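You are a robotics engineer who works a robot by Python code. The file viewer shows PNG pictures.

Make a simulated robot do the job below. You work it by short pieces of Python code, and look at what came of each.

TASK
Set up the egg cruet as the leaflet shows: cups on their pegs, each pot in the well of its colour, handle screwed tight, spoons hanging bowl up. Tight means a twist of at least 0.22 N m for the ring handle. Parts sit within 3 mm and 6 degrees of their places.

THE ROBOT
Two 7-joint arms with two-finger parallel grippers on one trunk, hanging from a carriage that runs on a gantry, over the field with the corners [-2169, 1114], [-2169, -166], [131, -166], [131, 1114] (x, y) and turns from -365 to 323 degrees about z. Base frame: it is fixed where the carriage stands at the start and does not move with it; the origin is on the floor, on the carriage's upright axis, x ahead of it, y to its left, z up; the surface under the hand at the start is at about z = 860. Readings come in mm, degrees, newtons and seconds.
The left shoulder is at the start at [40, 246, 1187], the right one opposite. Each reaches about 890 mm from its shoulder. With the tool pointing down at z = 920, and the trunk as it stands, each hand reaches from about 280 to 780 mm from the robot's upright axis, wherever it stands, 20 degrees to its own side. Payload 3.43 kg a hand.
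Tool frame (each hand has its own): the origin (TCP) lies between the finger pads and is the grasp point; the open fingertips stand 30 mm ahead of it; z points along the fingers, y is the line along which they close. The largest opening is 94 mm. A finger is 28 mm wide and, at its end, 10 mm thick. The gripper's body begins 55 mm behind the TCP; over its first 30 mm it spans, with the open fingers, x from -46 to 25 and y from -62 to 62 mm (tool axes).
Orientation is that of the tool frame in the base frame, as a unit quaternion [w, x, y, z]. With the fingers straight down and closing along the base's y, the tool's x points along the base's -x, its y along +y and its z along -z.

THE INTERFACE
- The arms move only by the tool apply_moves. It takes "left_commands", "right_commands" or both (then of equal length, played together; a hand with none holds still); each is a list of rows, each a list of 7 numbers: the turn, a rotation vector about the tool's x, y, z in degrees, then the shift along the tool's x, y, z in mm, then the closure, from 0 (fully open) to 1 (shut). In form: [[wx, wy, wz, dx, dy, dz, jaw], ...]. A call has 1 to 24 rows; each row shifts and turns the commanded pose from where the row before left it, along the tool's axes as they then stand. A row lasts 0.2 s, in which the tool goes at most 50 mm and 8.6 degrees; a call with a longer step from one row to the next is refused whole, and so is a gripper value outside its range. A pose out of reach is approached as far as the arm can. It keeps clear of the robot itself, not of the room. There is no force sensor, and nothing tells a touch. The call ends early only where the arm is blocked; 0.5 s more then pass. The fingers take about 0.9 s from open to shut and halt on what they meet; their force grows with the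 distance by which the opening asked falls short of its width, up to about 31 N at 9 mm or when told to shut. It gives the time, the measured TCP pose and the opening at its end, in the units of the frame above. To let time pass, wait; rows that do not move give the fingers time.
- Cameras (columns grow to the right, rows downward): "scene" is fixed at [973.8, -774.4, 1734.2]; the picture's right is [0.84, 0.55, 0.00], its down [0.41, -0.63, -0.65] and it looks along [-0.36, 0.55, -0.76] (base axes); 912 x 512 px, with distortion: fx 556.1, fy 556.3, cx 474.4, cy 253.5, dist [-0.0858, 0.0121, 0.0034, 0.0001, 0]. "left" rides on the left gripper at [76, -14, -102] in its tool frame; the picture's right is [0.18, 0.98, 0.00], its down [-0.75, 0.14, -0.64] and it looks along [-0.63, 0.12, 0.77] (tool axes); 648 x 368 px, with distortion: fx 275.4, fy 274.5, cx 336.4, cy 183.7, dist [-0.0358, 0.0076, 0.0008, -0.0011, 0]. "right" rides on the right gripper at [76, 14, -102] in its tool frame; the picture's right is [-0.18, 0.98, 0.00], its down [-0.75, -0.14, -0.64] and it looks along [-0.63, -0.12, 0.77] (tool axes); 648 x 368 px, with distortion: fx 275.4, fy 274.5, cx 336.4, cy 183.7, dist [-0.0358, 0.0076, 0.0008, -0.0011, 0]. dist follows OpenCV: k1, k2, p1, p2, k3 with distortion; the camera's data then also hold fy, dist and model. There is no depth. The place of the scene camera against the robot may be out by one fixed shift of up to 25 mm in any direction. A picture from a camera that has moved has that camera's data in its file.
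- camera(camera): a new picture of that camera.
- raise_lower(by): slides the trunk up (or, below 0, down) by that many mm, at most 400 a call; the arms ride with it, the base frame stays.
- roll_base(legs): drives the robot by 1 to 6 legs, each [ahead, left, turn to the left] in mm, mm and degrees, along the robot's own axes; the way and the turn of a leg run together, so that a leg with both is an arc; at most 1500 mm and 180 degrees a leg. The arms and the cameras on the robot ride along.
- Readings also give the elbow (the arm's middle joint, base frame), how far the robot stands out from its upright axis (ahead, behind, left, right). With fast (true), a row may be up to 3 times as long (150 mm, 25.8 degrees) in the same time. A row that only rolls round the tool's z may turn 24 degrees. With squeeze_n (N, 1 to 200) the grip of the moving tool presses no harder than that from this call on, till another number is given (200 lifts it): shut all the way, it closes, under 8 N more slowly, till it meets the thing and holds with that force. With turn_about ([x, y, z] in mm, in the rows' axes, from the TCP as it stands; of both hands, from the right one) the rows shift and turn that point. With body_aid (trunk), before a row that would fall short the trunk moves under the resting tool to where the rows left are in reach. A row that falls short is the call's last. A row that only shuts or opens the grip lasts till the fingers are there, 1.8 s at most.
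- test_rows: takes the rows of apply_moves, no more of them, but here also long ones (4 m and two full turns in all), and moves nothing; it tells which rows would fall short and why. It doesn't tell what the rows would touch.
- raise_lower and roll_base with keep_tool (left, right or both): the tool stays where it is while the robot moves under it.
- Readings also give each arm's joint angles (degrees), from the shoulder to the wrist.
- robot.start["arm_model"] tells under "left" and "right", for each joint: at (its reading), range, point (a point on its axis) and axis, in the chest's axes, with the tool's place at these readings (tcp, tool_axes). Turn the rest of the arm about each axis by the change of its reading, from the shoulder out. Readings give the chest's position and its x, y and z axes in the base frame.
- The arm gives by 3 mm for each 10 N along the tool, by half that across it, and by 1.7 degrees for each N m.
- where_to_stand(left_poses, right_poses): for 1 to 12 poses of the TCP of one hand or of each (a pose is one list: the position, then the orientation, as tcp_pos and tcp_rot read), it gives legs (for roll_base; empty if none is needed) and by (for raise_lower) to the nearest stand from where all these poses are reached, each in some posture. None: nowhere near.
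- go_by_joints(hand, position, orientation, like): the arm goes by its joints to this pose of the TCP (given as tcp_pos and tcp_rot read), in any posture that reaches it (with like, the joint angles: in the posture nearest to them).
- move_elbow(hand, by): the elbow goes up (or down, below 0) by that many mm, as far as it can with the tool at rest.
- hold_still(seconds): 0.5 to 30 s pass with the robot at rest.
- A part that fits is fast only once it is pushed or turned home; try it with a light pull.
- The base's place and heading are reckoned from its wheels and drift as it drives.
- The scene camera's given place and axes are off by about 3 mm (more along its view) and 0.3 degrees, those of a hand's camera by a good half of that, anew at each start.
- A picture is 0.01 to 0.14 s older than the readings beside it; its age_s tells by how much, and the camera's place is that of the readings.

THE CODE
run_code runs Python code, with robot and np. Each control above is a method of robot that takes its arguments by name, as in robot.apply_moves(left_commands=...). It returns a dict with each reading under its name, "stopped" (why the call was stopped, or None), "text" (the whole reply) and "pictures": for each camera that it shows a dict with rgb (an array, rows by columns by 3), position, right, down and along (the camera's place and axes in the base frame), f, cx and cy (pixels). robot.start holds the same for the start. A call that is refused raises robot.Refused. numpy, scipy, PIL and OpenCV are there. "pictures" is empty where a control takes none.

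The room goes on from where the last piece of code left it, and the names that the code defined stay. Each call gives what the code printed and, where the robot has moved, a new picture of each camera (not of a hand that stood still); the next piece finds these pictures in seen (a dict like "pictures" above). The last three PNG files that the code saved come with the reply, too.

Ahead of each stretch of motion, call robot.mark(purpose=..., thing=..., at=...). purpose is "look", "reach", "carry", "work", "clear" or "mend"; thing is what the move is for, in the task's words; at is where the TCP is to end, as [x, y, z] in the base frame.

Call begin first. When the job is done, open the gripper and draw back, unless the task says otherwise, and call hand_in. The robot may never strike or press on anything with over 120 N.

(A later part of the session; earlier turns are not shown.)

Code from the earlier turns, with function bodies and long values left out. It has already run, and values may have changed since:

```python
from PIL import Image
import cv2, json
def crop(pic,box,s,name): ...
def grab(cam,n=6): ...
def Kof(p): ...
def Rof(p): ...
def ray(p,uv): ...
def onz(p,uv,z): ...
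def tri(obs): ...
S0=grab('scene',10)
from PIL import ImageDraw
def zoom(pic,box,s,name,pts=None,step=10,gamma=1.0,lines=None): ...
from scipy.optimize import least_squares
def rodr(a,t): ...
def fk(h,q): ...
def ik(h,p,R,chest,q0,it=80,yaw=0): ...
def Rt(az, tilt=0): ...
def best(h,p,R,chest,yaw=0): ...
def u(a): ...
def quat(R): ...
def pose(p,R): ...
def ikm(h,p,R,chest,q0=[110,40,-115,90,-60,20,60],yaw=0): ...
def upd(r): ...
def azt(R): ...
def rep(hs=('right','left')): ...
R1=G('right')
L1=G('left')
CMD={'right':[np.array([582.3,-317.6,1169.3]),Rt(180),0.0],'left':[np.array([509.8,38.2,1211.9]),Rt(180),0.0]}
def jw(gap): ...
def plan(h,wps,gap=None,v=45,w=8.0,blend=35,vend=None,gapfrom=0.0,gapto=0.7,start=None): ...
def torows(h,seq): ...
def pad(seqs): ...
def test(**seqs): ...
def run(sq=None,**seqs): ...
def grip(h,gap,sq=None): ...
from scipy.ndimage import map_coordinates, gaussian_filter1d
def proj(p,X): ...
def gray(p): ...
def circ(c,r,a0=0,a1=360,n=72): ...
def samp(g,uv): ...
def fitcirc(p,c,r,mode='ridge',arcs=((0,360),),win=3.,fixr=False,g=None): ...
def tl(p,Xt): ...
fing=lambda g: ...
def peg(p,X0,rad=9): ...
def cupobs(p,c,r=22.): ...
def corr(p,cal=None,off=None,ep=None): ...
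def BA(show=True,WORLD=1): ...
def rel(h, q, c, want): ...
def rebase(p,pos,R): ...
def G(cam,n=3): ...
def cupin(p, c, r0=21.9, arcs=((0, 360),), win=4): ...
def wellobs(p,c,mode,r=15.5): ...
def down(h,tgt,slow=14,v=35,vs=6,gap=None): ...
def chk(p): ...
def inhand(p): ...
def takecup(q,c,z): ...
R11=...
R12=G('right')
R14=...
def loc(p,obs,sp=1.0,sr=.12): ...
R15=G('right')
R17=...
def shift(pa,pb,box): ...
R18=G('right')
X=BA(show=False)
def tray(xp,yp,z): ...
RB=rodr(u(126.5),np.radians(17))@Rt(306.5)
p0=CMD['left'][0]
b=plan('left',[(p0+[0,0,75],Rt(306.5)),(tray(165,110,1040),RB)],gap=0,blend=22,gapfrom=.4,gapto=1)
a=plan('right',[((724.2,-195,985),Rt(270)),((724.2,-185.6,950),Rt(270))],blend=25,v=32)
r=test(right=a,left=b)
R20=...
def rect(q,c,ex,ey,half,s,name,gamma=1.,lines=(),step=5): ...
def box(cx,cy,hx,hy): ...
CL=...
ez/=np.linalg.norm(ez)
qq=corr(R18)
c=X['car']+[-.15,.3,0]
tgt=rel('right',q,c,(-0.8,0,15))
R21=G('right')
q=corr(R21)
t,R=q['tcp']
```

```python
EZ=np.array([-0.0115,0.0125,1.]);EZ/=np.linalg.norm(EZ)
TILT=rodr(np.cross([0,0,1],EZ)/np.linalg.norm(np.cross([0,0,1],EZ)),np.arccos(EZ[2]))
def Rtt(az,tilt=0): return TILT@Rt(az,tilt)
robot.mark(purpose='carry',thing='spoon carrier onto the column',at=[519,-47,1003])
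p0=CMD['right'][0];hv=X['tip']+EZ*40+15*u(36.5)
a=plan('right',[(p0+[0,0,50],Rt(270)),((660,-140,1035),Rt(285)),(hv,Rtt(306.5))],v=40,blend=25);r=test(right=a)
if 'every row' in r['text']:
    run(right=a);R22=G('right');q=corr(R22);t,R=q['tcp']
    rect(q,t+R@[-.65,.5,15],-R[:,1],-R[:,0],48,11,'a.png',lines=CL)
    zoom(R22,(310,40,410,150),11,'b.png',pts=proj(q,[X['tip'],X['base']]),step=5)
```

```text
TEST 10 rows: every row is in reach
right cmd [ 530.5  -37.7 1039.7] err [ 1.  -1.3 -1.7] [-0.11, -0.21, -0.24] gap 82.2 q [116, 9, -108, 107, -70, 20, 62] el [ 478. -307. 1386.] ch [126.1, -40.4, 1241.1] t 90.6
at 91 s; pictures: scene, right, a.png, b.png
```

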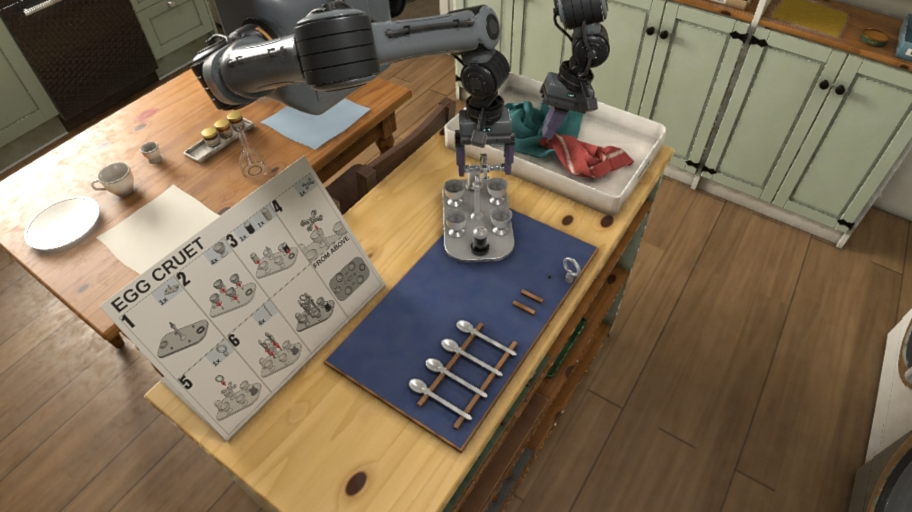

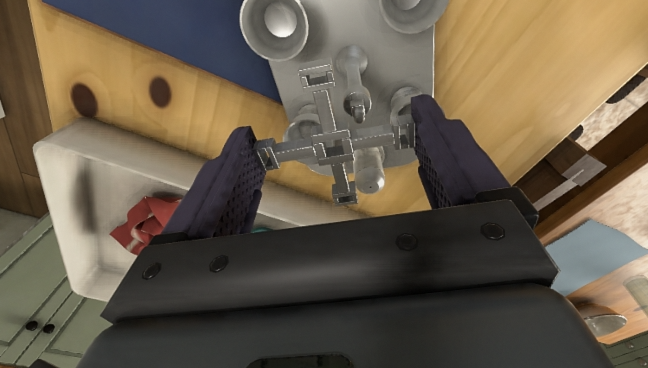

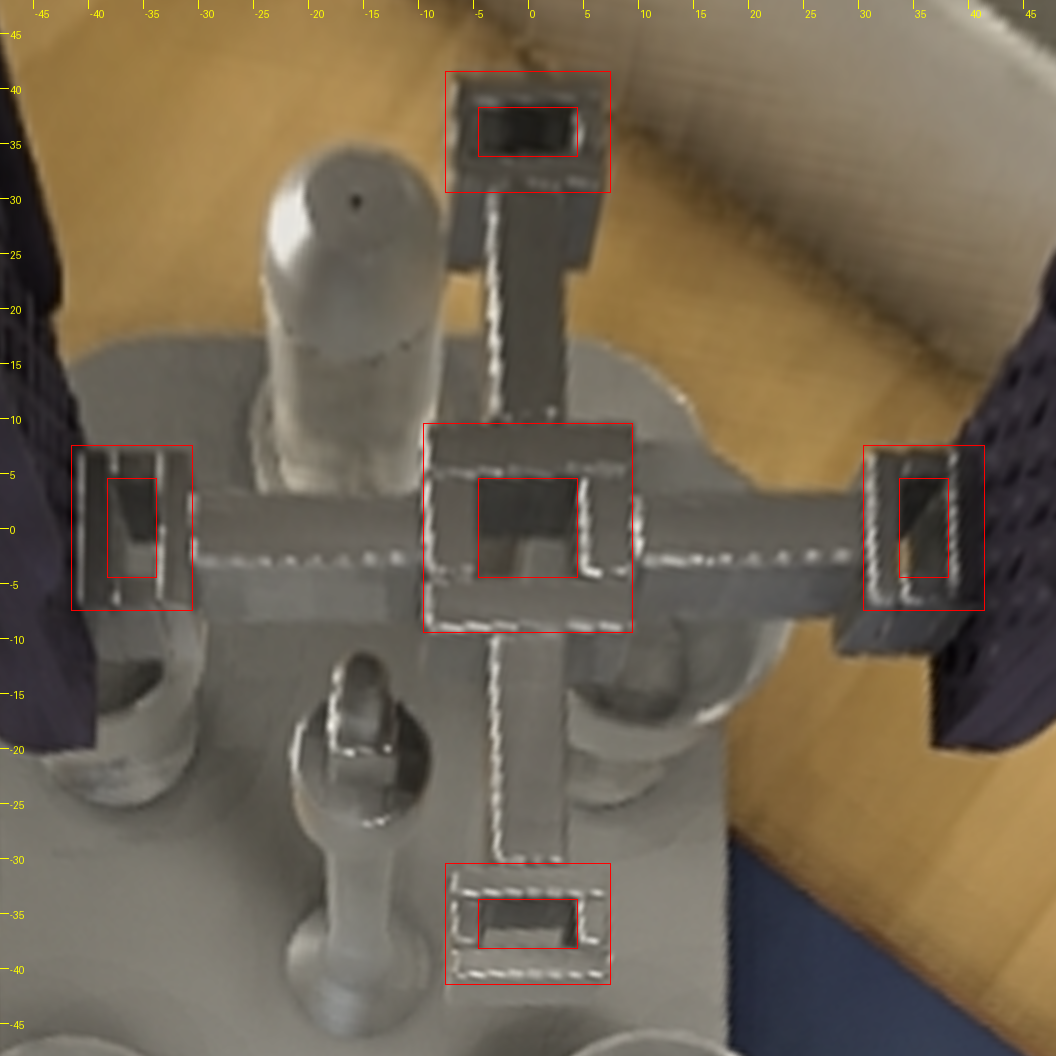

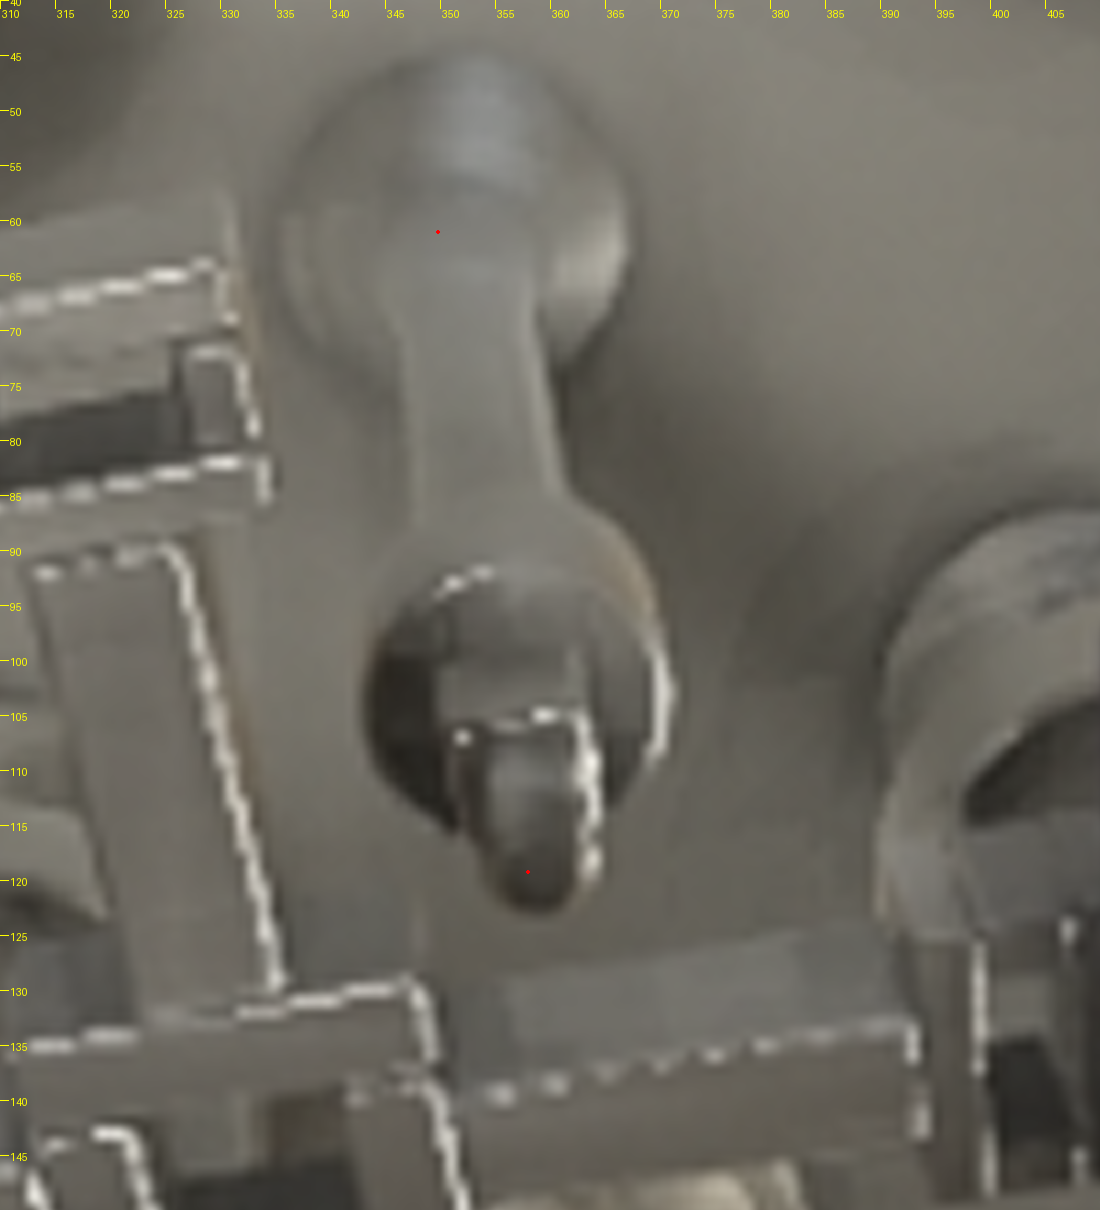

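```python
def blob(p,X0,rad=22):
    q=corr(p);uv=proj(q,X0)[0];g=gray(p);yy,xx=np.mgrid[:g.shape[0],:g.shape[1]]
    m=(g<0.5*(g[int(uv[1]),int(uv[0])]+np.percentile(g[np.hypot(xx-uv[0],yy-uv[1])<rad*1.5],75))).astype(np.uint8)
    n,lab=cv2.connectedComponents(m);k=lab==lab[int(uv[1]),int(uv[0])];return (xx[k].mean(),yy[k].mean())
cc,r,e,n=fitcirc(q,X['base'],13.9,mode='abs',arcs=((-200,80),),win=2,fixr=True);ub=tuple(proj(q,cc)[0])
print(ub,blob(R22,X['k1']),blob(R22,X['k2']))
q=loc(R22,[(X['tip'],(358.9,119.8)),(X['base'],ub),(X['k1'],blob(R22,X['k1'])),(X['k2'],blob(R22,X['k2']))]);t,R=q['tcp']
tp=onz(q,(358.9,119.8),X['tip'][2])[0];print((tp-t)@R)
tgt=rel('right',q,tp,(-0.65,0.5,15));print(tgt)
a=plan('right',[tgt+EZ*16],v=18)+[(tgt+EZ*d,CMD['right'][1],CMD['right'][2]) for d in (11,6,2,0)]
run(right=a);R23=G('right',5);q=corr(R23);t,R=q['tcp']
rect(q,t+R@[-.65,.5,15],-R[:,1],-R[:,0],(22,28),20,'a.png',lines=CL+[[(2*np.cos(a),2*np.sin(a)) for a in np.linspace(0,6.3,30)]],gamma=.7,step=2)
```

```text
(np.float64(351.0881610099556), np.float64(61.506411294845904)) (np.float64(159.81964285714287), np.float64(91.63571428571429)) (np.float64(361.1947265846541), np.float64(261.92622993080835))
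loc off [0.08, -0.14, -0.65, 0.9, -0.52, 0.86] res [0.1, -0.1, -0.2, 0.2, 2.0, 2.3, -274.3, -159.6]
[-0.9 15.5 40.8]
[ 518.6  -46.6 1013.9]
right cmd [ 518.6  -46.6 1013.9] err [ 0.5  0.9 -1. ] [-0.11, -0.21, -0.24] gap 82.2 q [114, 10, -109, 111, -69, 16, 64] el [ 479. -318. 1367.] ch [126.2, -40.3, 1241.1] t 92.3
at 92 s; pictures: scene, right, a.png
```

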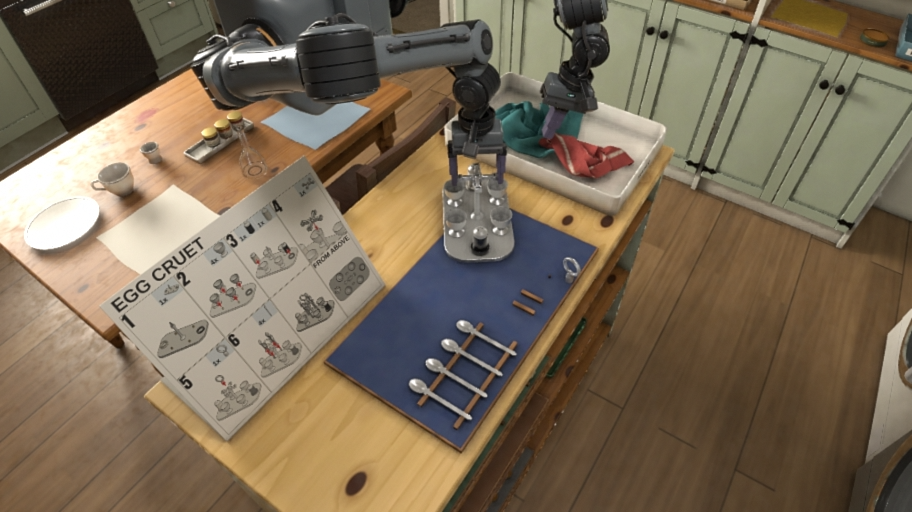

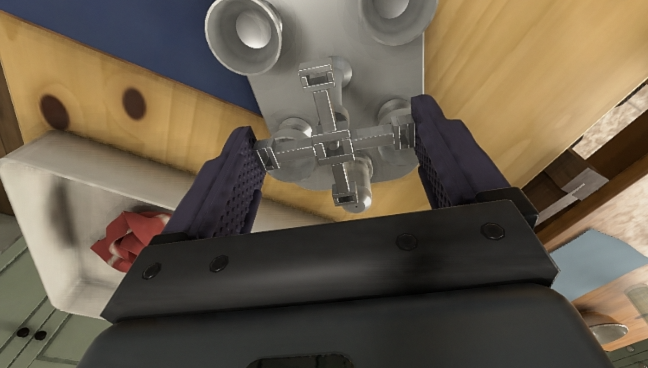

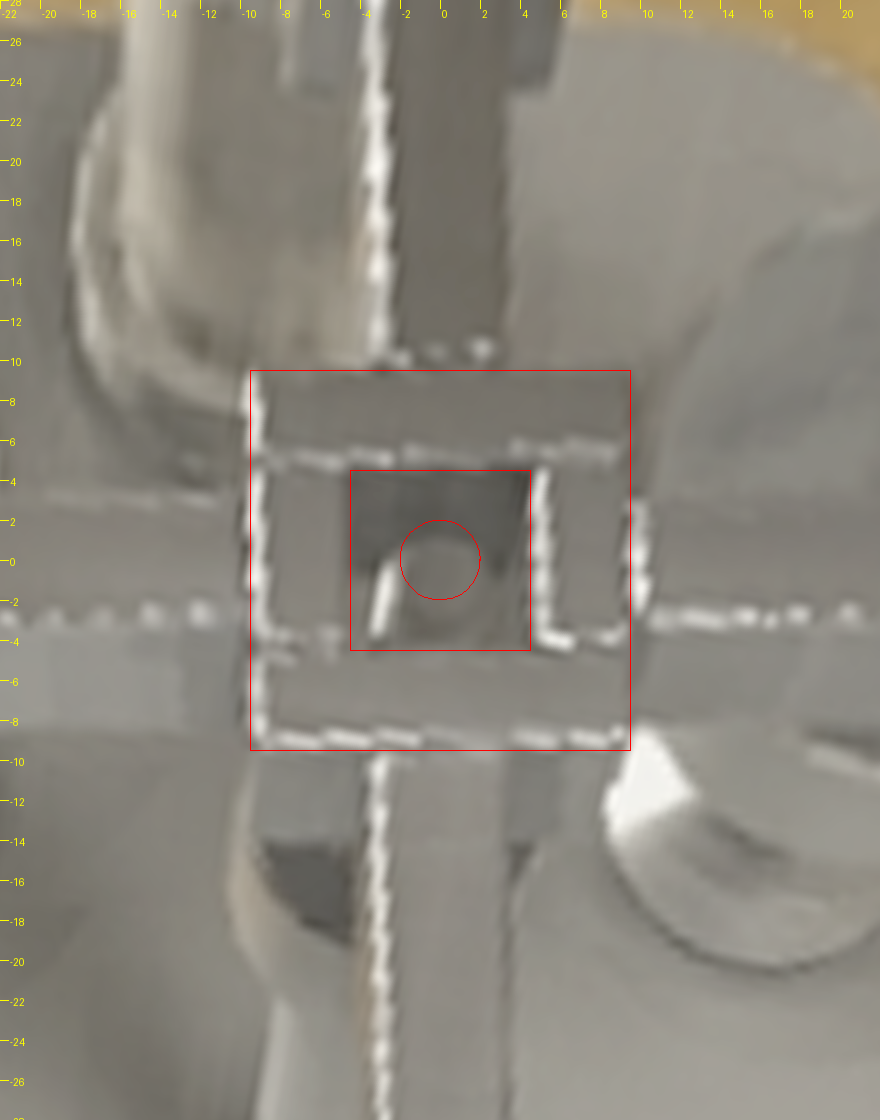

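```python
def blob(p,X0,rad=24):
    q=corr(p);uv=proj(q,X0)[0];g=p['rgb'][...,0].astype(float);yy,xx=np.mgrid[:g.shape[0],:g.shape[1]];rr=np.hypot(xx-uv[0],yy-uv[1])
    m=((g<0.6*g[int(uv[1]),int(uv[0])]+0.4*np.percentile(g[rr<rad],70))&(rr<rad)).astype(np.uint8)
    n,lab=cv2.connectedComponents(m);k=lab==lab[int(uv[1]),int(uv[0])]
    return tuple(proj(q,onz(q,np.c_[xx[k],yy[k]],X0[2]).mean(0))[0])
R22.pop('off',None)
for p in (R22,R23): print([np.round(np.array(blob(p,X[k]))-proj(corr(p),X[k])[0],1) for k in ('k1','k2')])
qq=loc(R22,[(X['tip'],(358.9,119.8)),(X['base'],ub),(X['k1'],blob(R22,X['k1'])),(X['k2'],blob(R22,X['k2']))]);t,R=qq['tcp']
print('tip in tool R22',(onz(qq,(358.9,119.8),X['tip'][2])[0]-t)@R)
# cups D and C seen in both pictures
for nm,c0 in (('D',(584.6,-57.3,935.3)),('C',(509.3,-113.6,935.3))):
    a=fitcirc(qq,c0,21.9,win=2.5);b=fitcirc(corr(R23),c0,21.9,win=2.5);print(nm,a,b)
q=corr(R23);t,R=q['tcp'];ut=proj(q,t+R@[-.65+.8,.5+.2,15])[0]
q=loc(R23,[(X['tip'],ut),(X['k1'],blob(R23,X['k1'])),(X['k2'],blob(R23,X['k2']))]);t,R=q['tcp'];print('tip in tool R23',(X['tip']-t)@R)
zoom(R23,(300,40,380,170),10,'a.png',pts=proj(q,[X['tip'],X['base']]),step=5,lines=[proj(q,circ(X['base'],13.9)),proj(q,circ(X['tip']-20*EZ,9.3))])
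```

```text
[array([1.1, 0.2]), array([2., 4.])]
[array([ 1.7, -0.8]), array([3. , 3.2])]
loc off [0.01, -0.06, -0.24, 0.71, -0.06, -0.05] res [0.2, 0.0, -0.4, 0.1, 0.2, 0.9, -0.2, -2.7]
tip in tool R22 [-0.4 15.5 39.9]
D (array([585.2, -57.7, 935.3]), np.float64(22.196074577378834), 0.054160727181486124, 69) (array([584.5, -58.1, 935.3]), np.float64(22.010458763646803), 0.05899498066506581, 78)
C (array([ 510.5, -114.1,  935.3]), np.float64(22.235355447387683), 0.12873798295817096, 55) (array([ 510.5, -114.4,  935.3]), np.float64(22.1635569628493), 0.1713072194564802, 46)
loc off [-0.0, -0.04, -0.27, 0.62, 0.11, 0.95] res [-0.0, 0.0, 0.3, 1.5, -0.3, -2.3]
tip in tool R23 [ 0.1  0.7 15.1]
at 92 s; pictures: a.png
```

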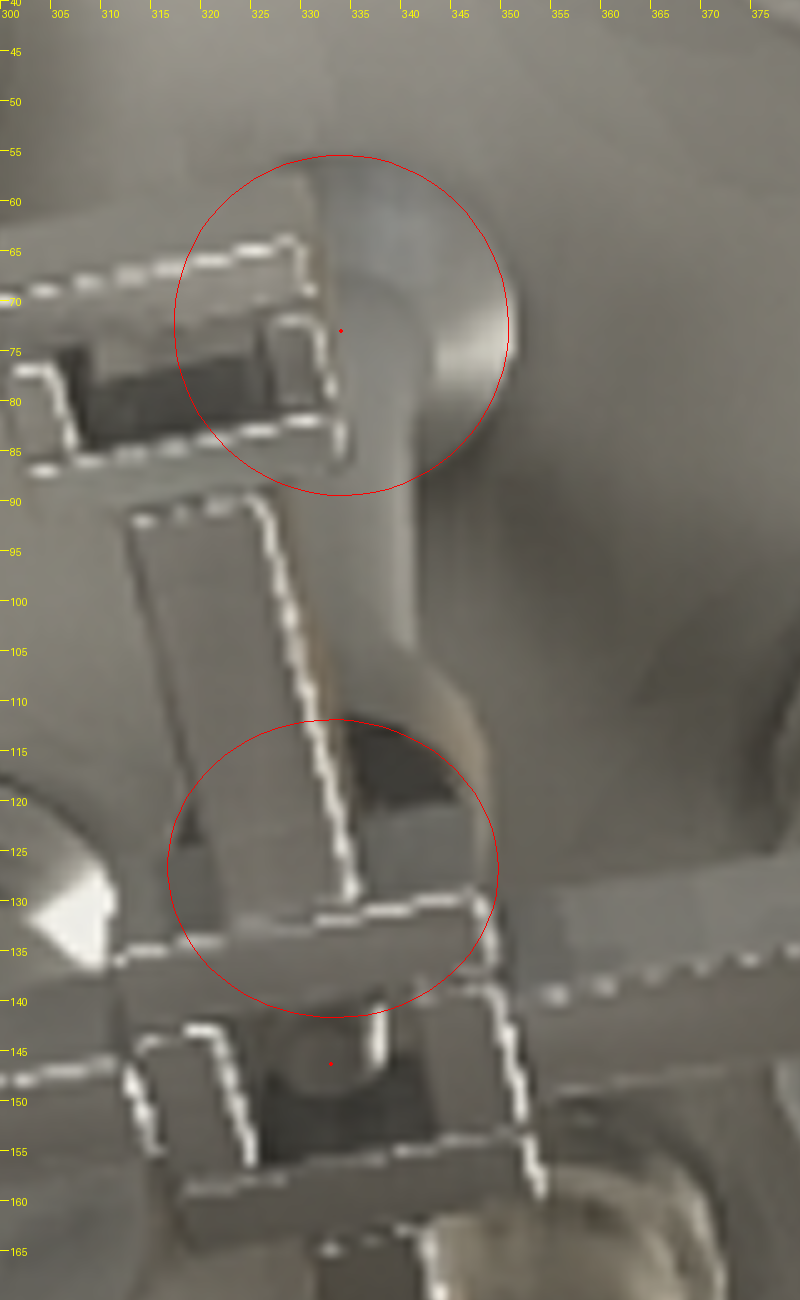

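```python
BX=TILT@u(36.5);BY=TILT@u(126.5)
def edgeoff(q,x0,ys,win=5):
    out=[];g=q['rgb'].astype(float)
    for y in ys:
        o=np.arange(-win,win,.1);uv=proj(q,X['base']+BY*y+BX*(x0+o)[:,None])
        if uv.min()<2 or uv[:,1].max()>366: continue
        pr=np.array([samp(g[...,k],uv) for k in range(3)]);pr=gaussian_filter1d(pr,3,axis=1,mode='nearest');s=pr[0]-pr[2]
        out.append((y,x0+o[np.argmax(abs(np.gradient(s)))]))
    return np.array(out)
R22.pop('off',None);R23.pop('off',None)
for nm,p in (('R17',R17),('R18',R18),('R22',R22),('R23',R23)):
    qq=corr(p);print(nm,p.get('off'))
    for x0 in (73,-73): print('  ',np.round(edgeoff(qq,x0,np.arange(-40,50,10)),1).tolist())
rect(corr(R23),X['base'],BX,BY,(85,70),7,'a.png',step=10)
```

```text
R17 [-0.   0.  -0.  -0.3 -0.2 -0.3]
   [[-30.0, 77.7], [-20.0, 73.0], [-10.0, 72.9], [0.0, 73.1], [10.0, 72.8], [20.0, 72.6], [30.0, 77.5], [40.0, 77.6]]
   [[0.0, -72.9], [10.0, -73.3], [20.0, -73.5], [30.0, -73.4], [40.0, -73.4]]
R18 [ 0.   0.   0.  -0.3  0.1  0.1]
   [[-40.0, 70.4], [-30.0, 75.0], [-20.0, 72.7], [-10.0, 72.5], [0.0, 72.7], [10.0, 72.3], [20.0, 77.2], [30.0, 71.9], [40.0, 75.7]]
   [[0.0, -73.2], [10.0, -73.4], [20.0, -73.7], [30.0, -73.6], [40.0, -73.5]]
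R22 None
   [[-40.0, 71.0], [-30.0, 74.9], [-20.0, 77.4], [-10.0, 72.1], [0.0, 72.3], [10.0, 72.2], [20.0, 72.2], [30.0, 71.7], [40.0, 71.5]]
   [[-30.0, -75.9], [-20.0, -76.9], [-10.0, -74.2], [0.0, -74.5], [10.0, -74.4], [20.0, -74.6], [30.0, -74.8], [40.0, -74.9]]
R23 None
   [[-40.0, 71.6], [-30.0, 76.0], [-20.0, 69.8], [-10.0, 71.8], [0.0, 71.7], [10.0, 71.7], [20.0, 77.4], [30.0, 71.3], [40.0, 70.7]]
   [[-30.0, -71.1], [-20.0, -75.1], [-10.0, -73.8], [0.0, -73.9], [10.0, -74.1], [20.0, -74.0], [30.0, -74.2], [40.0, -72.3]]
at 92 s; pictures: a.png
```

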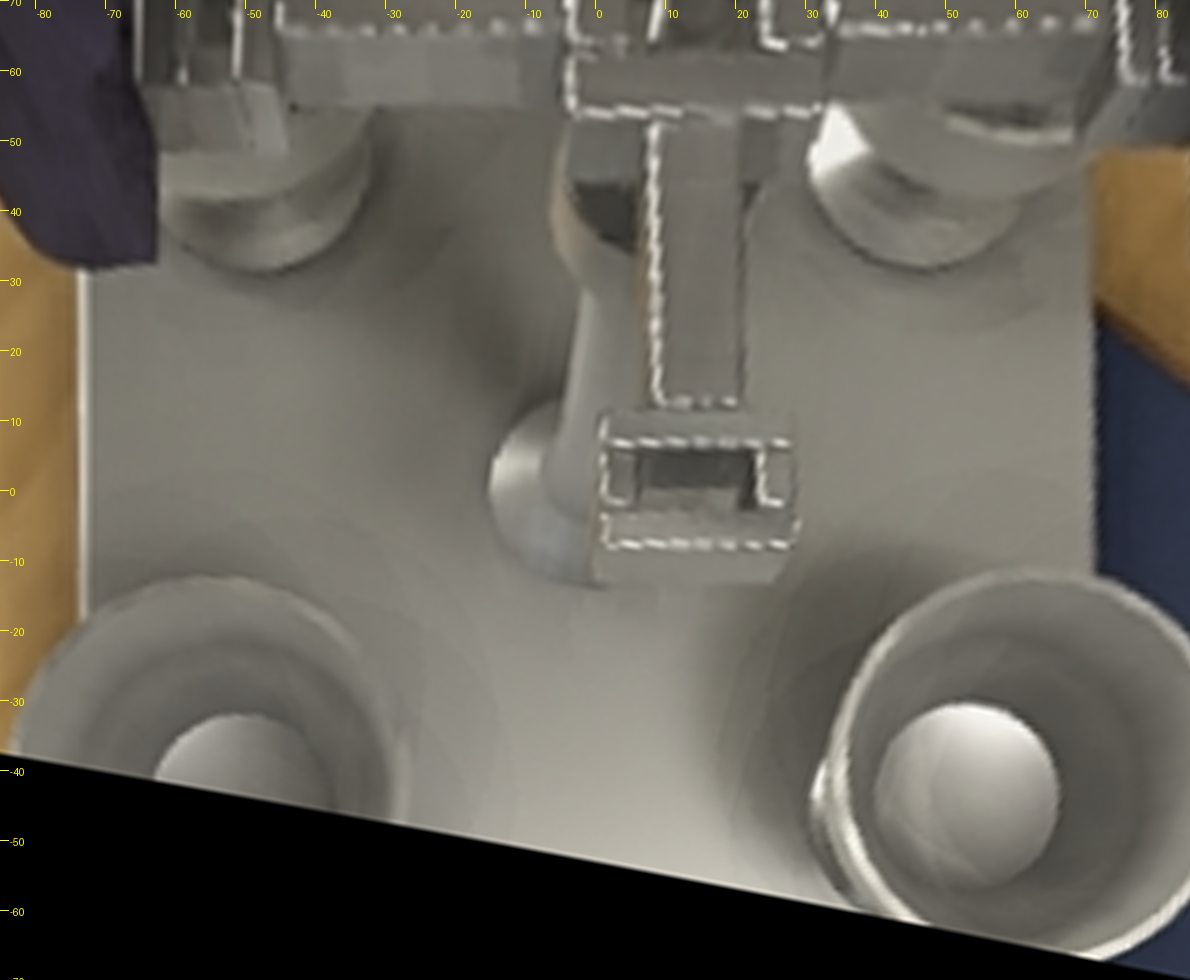

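```python
p0,R_,j=CMD['right'];Rn=Rtt(307.2);p1=p0+R_@[1.2,0.15,0]
run(right=[(p1,Rn,j),(p1-EZ*1.5,Rn,j),(p1-EZ*4,Rn,j),(p1-EZ*7,Rn,j),(p1-EZ*9.5,Rn,j),(p1-EZ*11.2,Rn,j)])
R24=G('right',5);q=corr(R24);t,R=q['tcp']
print('carrier in hand',shift(R23,R24,(298,60,336,92)),shift(R23,R24,(330,186,360,208)))
print(np.round(edgeoff(q,73,np.arange(-10,25,10)),1).tolist(),np.round(edgeoff(q,-73,np.arange(-10,25,10)),1).tolist())
zoom(R24,(295,50,385,215),7,'a.png',pts=proj(q,[X['tip'],X['base']]),step=5,gamma=.7)
```

```text
right cmd [ 519.3  -47.8 1002.7] err [-0.1 -0.3  1.3] [0.16, -0.22, -0.17] gap 82.3 q [113, 10, -110, 111, -69, 15, 62] el [ 483. -317. 1362.] ch [126.3, -40.4, 1241.3] t 93.6
carrier in hand [-0.04, -0.0, 0.98] [-0.0, -0.09, 0.93]
[[-10.0, 71.3], [0.0, 71.7], [10.0, 71.0], [20.0, 76.6]] [[-10.0, -73.4], [0.0, -73.4], [10.0, -73.4], [20.0, -73.5]]
at 94 s; pictures: scene, right, a.png
```

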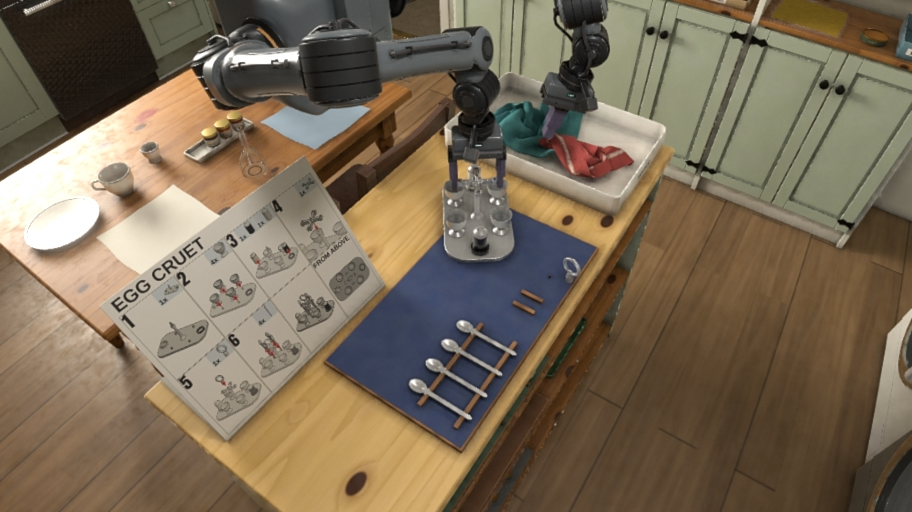

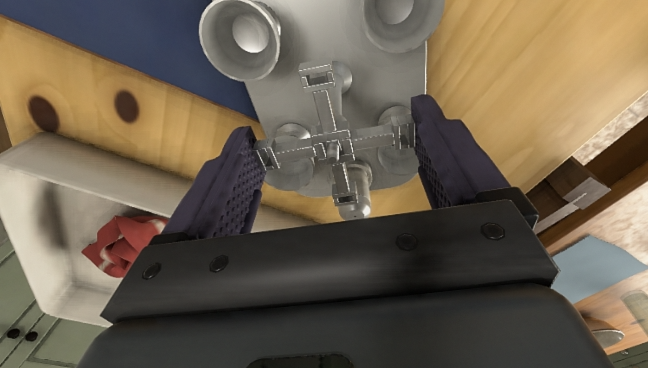

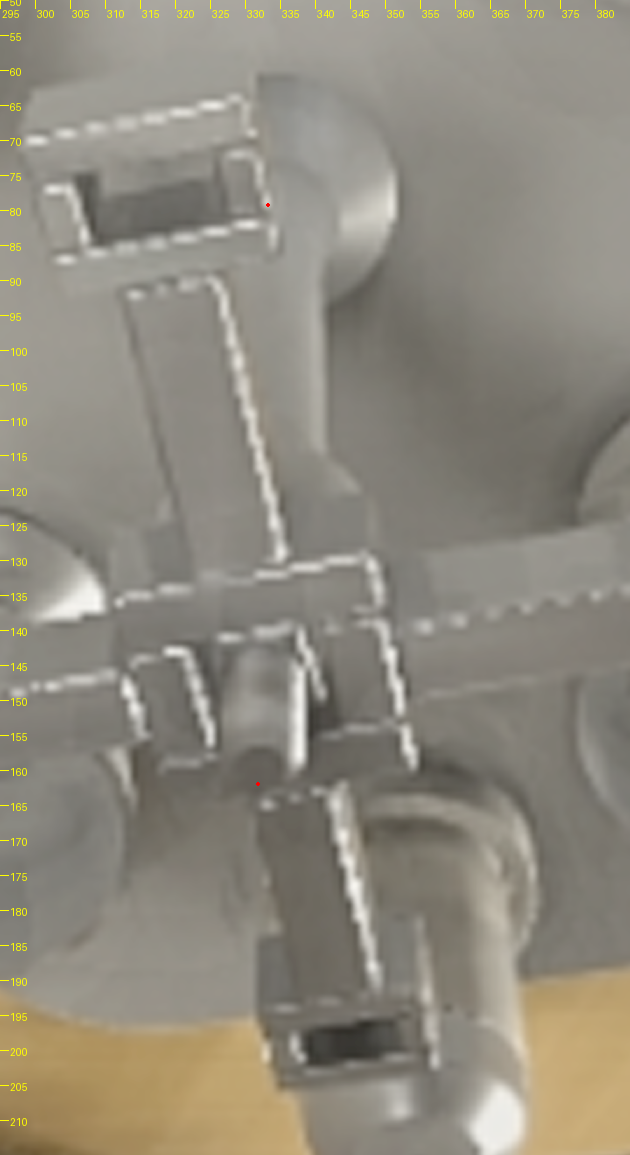

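```python
def ringl(q,c,az,Rm=15.5,zc=33,R=None,rs=7.5,hs=15,rt=2.8):
    t=np.linspace(0,2*np.pi,80);ez=np.array([0,0,1.]) if R is None else R[:,2];ex=u(az) if R is None else R[:,0];ey=np.cross(ez,ex);c=np.array(c,float)
    cc=lambda c0,r,a,b:c0+r*(np.cos(t)[:,None]*a+np.sin(t)[:,None]*b)
    return [proj(q,cc(c+zc*ez,Rm,ex,ez)),proj(q,cc(c,rs,ex,ey)),proj(q,cc(c+hs*ez,rs,ex,ey))]
def montage(items,name,s=7):
    ims=[]
    for p,bx,ln in items:
        zoom(p,bx,s if len(bx)==4 else s,'t.tmp.png',lines=ln,step=10);ims.append(Image.open('t.tmp.png').copy())
    W=sum(i.width for i in ims);H=max(i.height for i in ims);o=Image.new('RGB',(W,H));x=0
    for i in ims:o.paste(i,(x,0));x+=i.width
    import os;os.remove('t.tmp.png');o.save(name)
rc=np.array([763.5,-87.5,873]);az=-13
items=[]
for p in (S0,R1,L1,R14,R11,R15):
    qq=corr(p);ln=ringl(qq,rc,az);m=np.vstack(ln);lo=m.min(0)-6;hi=m.max(0)+6;items.append((p,(int(lo[0]),int(lo[1]),int(hi[0]),int(hi[1])),ln))
montage(items[:3],'a.png',s=12);montage(items[3:],'b.png',s=8)
```

```text
at 94 s; pictures: a.png, b.png
```

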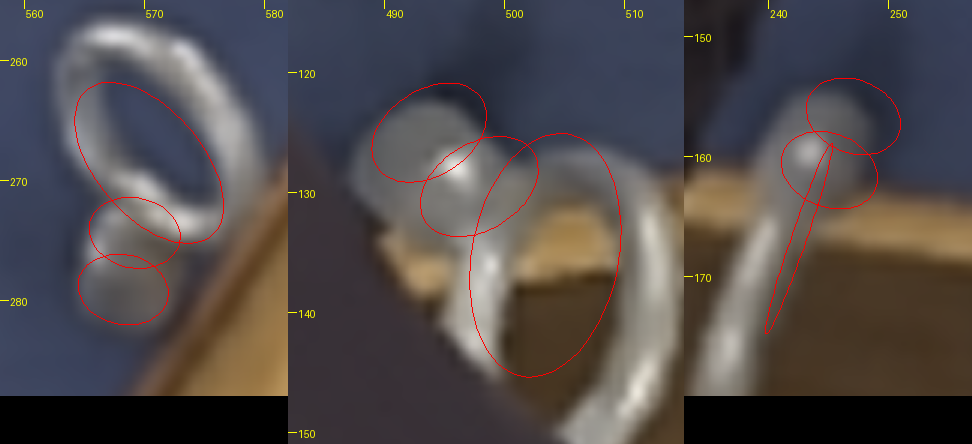

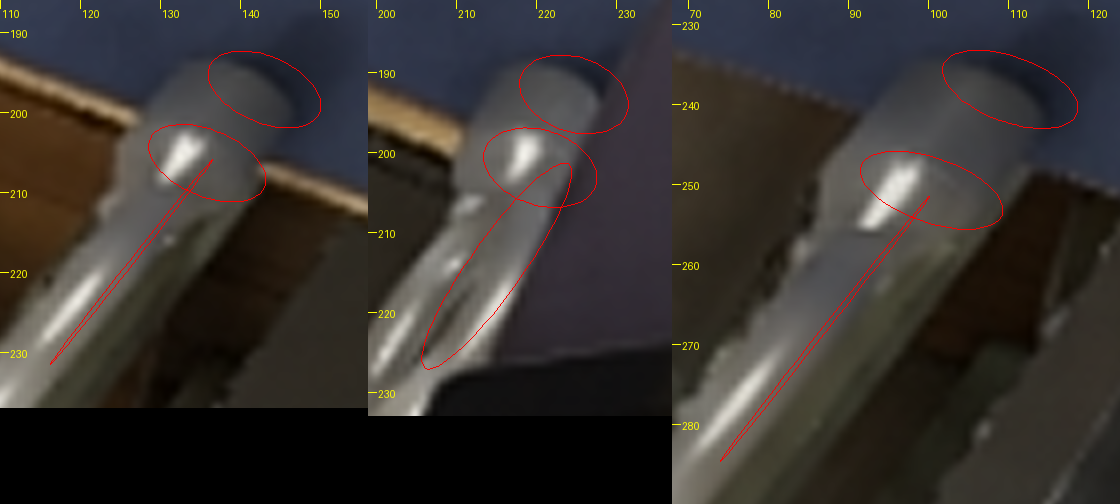

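```python
RP=[(S0,[(567.5,258),(573,259.3),(576,263.5),(578,269),(577.3,272.5),(573.2,273.5),(569.5,271),(565,267),(563.8,262),(565,259)]),
(R1,[(506,128.3),(511.3,131),(513.2,137),(511.8,145),(508,151),(498.8,135),(497.5,142)]),(L1,[(237.8,171),(235.8,179.5)]),(R14,[(119,225),(109,238),(104,242.3)])]
BP=[(R14,(138.3,198.3)),(R15,(106,241)),(R1,(492.5,127.3)),(L1,(244,158.5)),(S0,(568.5,279.3)),(R11,(221.5,194))]
def f(x):
    r=[];c=np.r_[x[:2],873]
    for p,uv in RP:
        t=np.linspace(0,2*np.pi,1500);L=proj(corr(p),c+[0,0,x[4]]+x[3]*(np.cos(t)[:,None]*u(x[2])+np.sin(t)[:,None]*[0,0,1]))
        r+=[np.linalg.norm(L-a,axis=1).min() for a in uv]
    for p,uv in BP: r+=list(proj(corr(p),c)[0]-uv)
    return r
s=least_squares(f,[765,-90.5,-13,19,40],diff_step=1e-4,x_scale=[1,1,3,1,1]);print(s.x,np.round(s.fun,1))
rc=np.r_[s.x[:2],873];raz,Rm,zc=s.x[2:]
items=[]
for p in (S0,R1,L1,R14,R11,R15):
    qq=corr(p);ln=ringl(qq,rc,raz,Rm,zc,rs=8,hs=17);m=np.vstack(ln);lo=m.min(0)-6;hi=m.max(0)+6;items.append((p,(int(lo[0]),int(lo[1]),int(hi[0]),int(hi[1])),ln))
montage(items[:3],'a.png',s=12);montage(items[3:],'b.png',s=8)
```

```text
[766.2 -90.6 -14.3  18.6  45.3] [ 0.1  0.5  0.4  1.   1.3  0.3  0.3  0.8  0.6  0.2  0.6  0.5  0.4  0.   0.3  0.2  0.4  0.8  0.1  0.1  0.5  0.1  1.5 -0.7  0.6 -2.5 -0.9 -0.5  1.5 -0.9  0.3
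  1.4 -0.2 -0.8]
at 94 s; pictures: a.png, b.png
```

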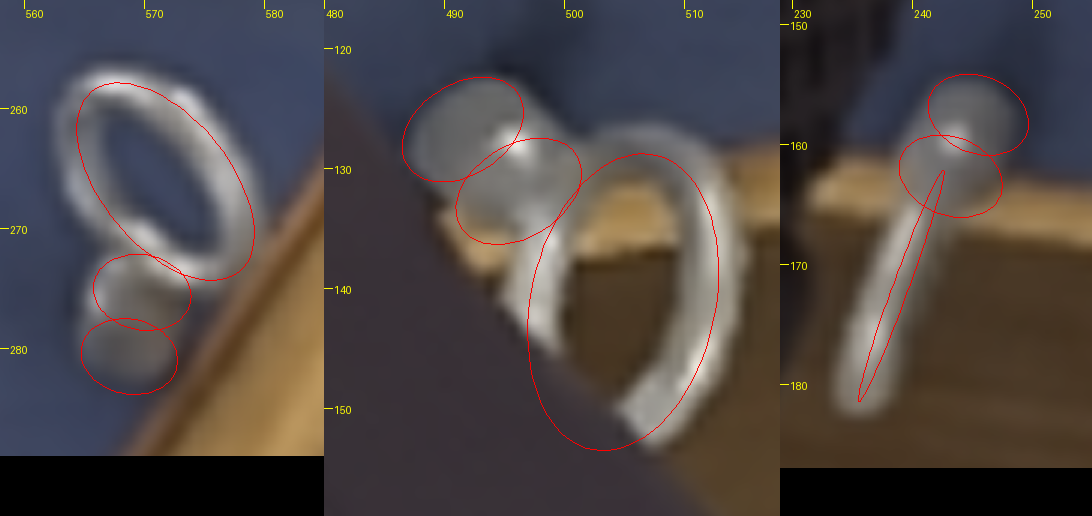

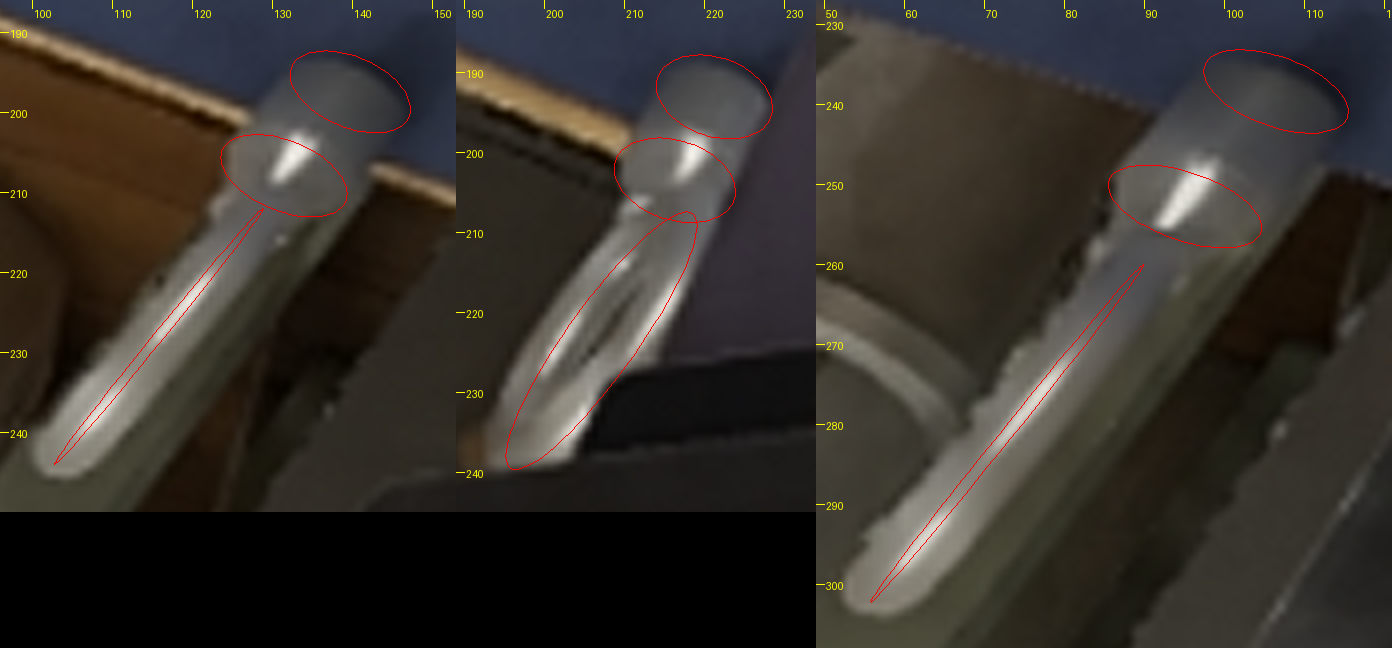

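```python
robot.mark(purpose='clear',thing='spoon carrier',at=[519,-48,1045])
grip('right',94)
robot.mark(purpose='reach',thing='ring handle',at=[766,-90.5,927])
p0,R_,j=CMD['right']
a=plan('right',[(p0+[0,0,55],R_),((720,-85,1035),Rt(342)),((766,-90.5,980),Rt(346))],gap=34,blend=20,gapfrom=.35,gapto=.8);r=test(right=a)
r2=test(right=a+[(np.array([766,-90.5,927.]),Rt(346),.6)])
if 'every row' in r['text']:
    run(right=a);R25=G('right',5);q=corr(R25)
    zoom(R25,(280,40,390,190),8,'a.png',lines=ringl(q,rc,raz,Rm,zc,rs=8,hs=17),step=5)
    S6=G('scene',6);zoom(S6,(430,145,530,270),9,'b.png')
```

```text
right cmd [ 519.3  -47.8 1002.7] err [ 1.4 -0.6 -1. ] [0.1, -0.06, -0.18] gap 94.3 q [113, 10, -110, 110, -69, 15, 62] el [ 482. -314. 1358.] ch [126.3, -40.3, 1241.1] t 94.4
TEST 9 rows: every row is in reach
TEST 10 rows: every row is in reach
right cmd [766.  -90.5 980. ] err [ 1.8 -0.1 -2.1] [0.23, -0.03, -0.25] gap 66.5 q [103, -8, -134, 43, -65, 42, -20] el [ 494. -217. 1294.] ch [126.6, -41.3, 1242.7] t 97.0
at 99 s; pictures: scene, right, a.png, b.png
```

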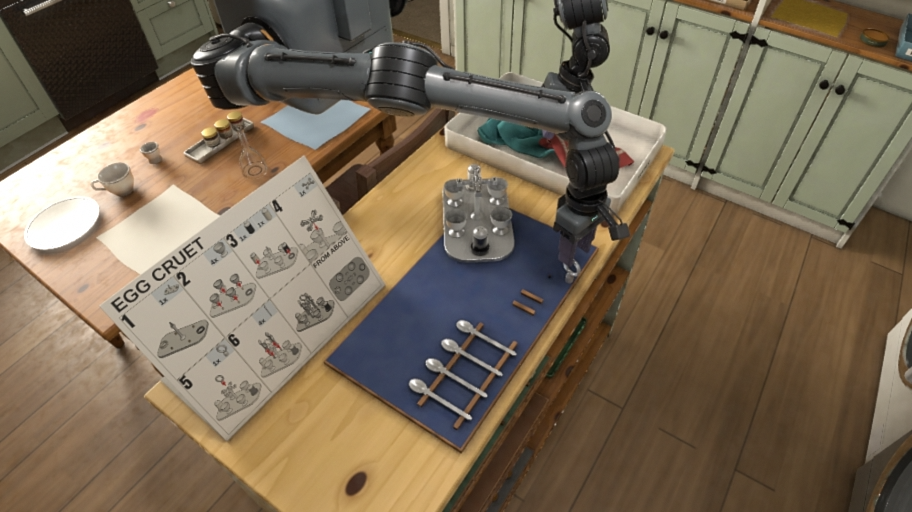

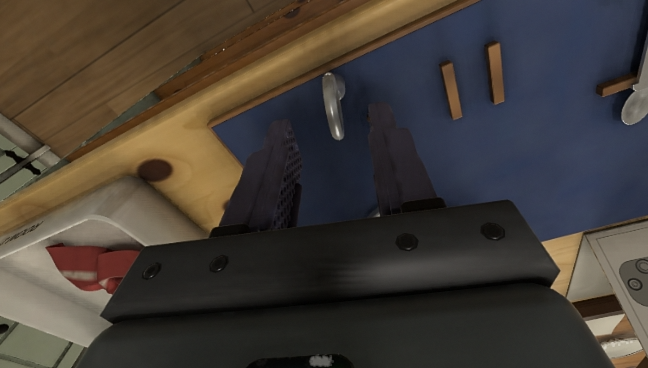

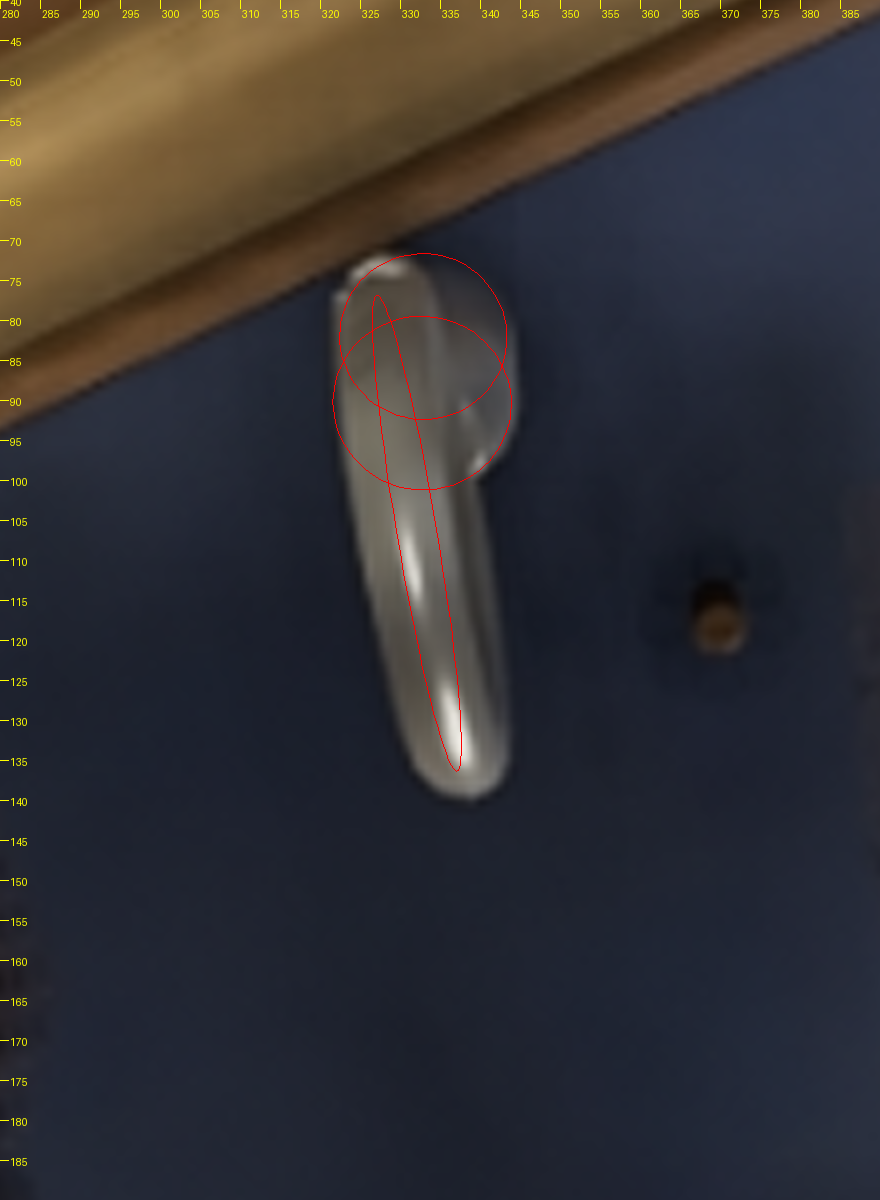

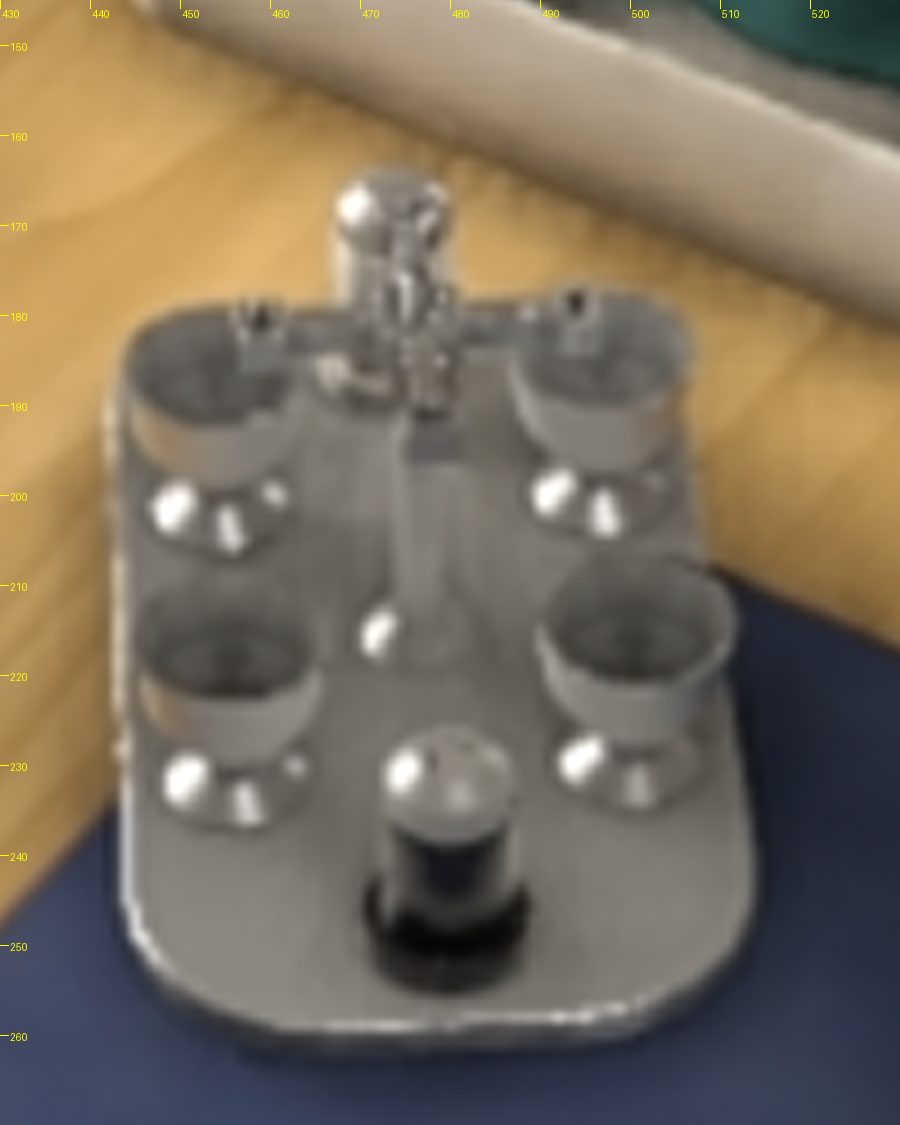

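```python
def torusfit(q,c,ex,ez,Rm=18.3,rt=3.2,free=(0,1,3,5,6),win=3,mask=None,its=3):
    # params: shift along ex, ey, ez, yaw, lean(about ex), Rm, rt ; c = ring centre
    g=q['rgb'].astype(float);ey=np.cross(ez,ex);x=np.array([0,0,0,0,0,Rm,rt],float);t=np.linspace(0,2*np.pi,360)
    def pts(x):
        D=rodr(ez,np.radians(x[3]))@rodr(ex,np.radians(x[4]));return c+x[0]*ex+x[1]*ey+x[2]*ez+x[5]*(np.cos(t)[:,None]*(D@ex)+np.sin(t)[:,None]*(D@ez))
    def dist(x,d):
        Pp=pts(x)-q['position'];return np.sqrt(np.maximum(0,(Pp**2).sum(1)[None]-(d@Pp.T)**2)).min(1)-x[6]
    for it in range(its):
        uv=proj(q,pts(x));lo=uv.min(0)-14;hi=uv.max(0)+14;k=4
        gu,gv=np.meshgrid(np.arange(lo[0],hi[0],1/k),np.arange(lo[1],hi[1],1/k));D=dist(x,ray(q,np.c_[gu.ravel(),gv.ravel()])).reshape(gu.shape)
        cs,_=cv2.findContours((D<0).astype(np.uint8),cv2.RETR_EXTERNAL,cv2.CHAIN_APPROX_NONE);C=max(cs,key=len)[::6,0]
        gy,gx=np.gradient(D);N=np.c_[gx[C[:,1],C[:,0]],gy[C[:,1],C[:,0]]];N/=np.linalg.norm(N,axis=1)[:,None];C=lo+C/k
        if mask is not None: m=mask(C);C,N=C[m],N[m]
        o=np.arange(-win,win+.01,.1)/(1+.5*it);U=C[:,None]+N[:,None]*o[None,:,None]
        gr=sum(np.gradient(gaussian_filter1d(samp(g[...,ch],U),3,axis=1,mode='nearest'),axis=1)**2 for ch in range(3));kk=gr.argmax(1);ok=(kk>0)&(kk<len(o)-1)
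        E=U[np.arange(len(C)),kk][ok];d=ray(q,E);fr=list(free)
        def f(y): z=x.copy();z[fr]=y;return dist(z,d)
        s=least_squares(f,x[fr],loss='cauchy',f_scale=.2,diff_step=None,x_scale=1);x[fr]=s.x
    print('torus',np.round(x,2).tolist(),'res',round(float(np.median(abs(s.fun))),2),len(E));return x,E,proj(q,pts(x))
c=rc+[0,0,44.8];x,E,L=torusfit(q,c,u(346),np.array([0,0,1.]),mask=lambda C:~((C[:,0]>329)&(C[:,1]<102)))
zoom(R25,(300,60,370,150),11,'a.png',lines=[L],pts=E,step=5)
print(proj(q,X['corn']),np.array(blob(R25,X['k2']))-proj(q,X['k2'])[0])
```

```text
torus [0.1, 0.66, 0.0, -0.0, 0.0, 18.54, 2.14] res 0.09 74
[[368.7 118.2]] [-3.2  4.2]
at 99 s; pictures: a.png
```

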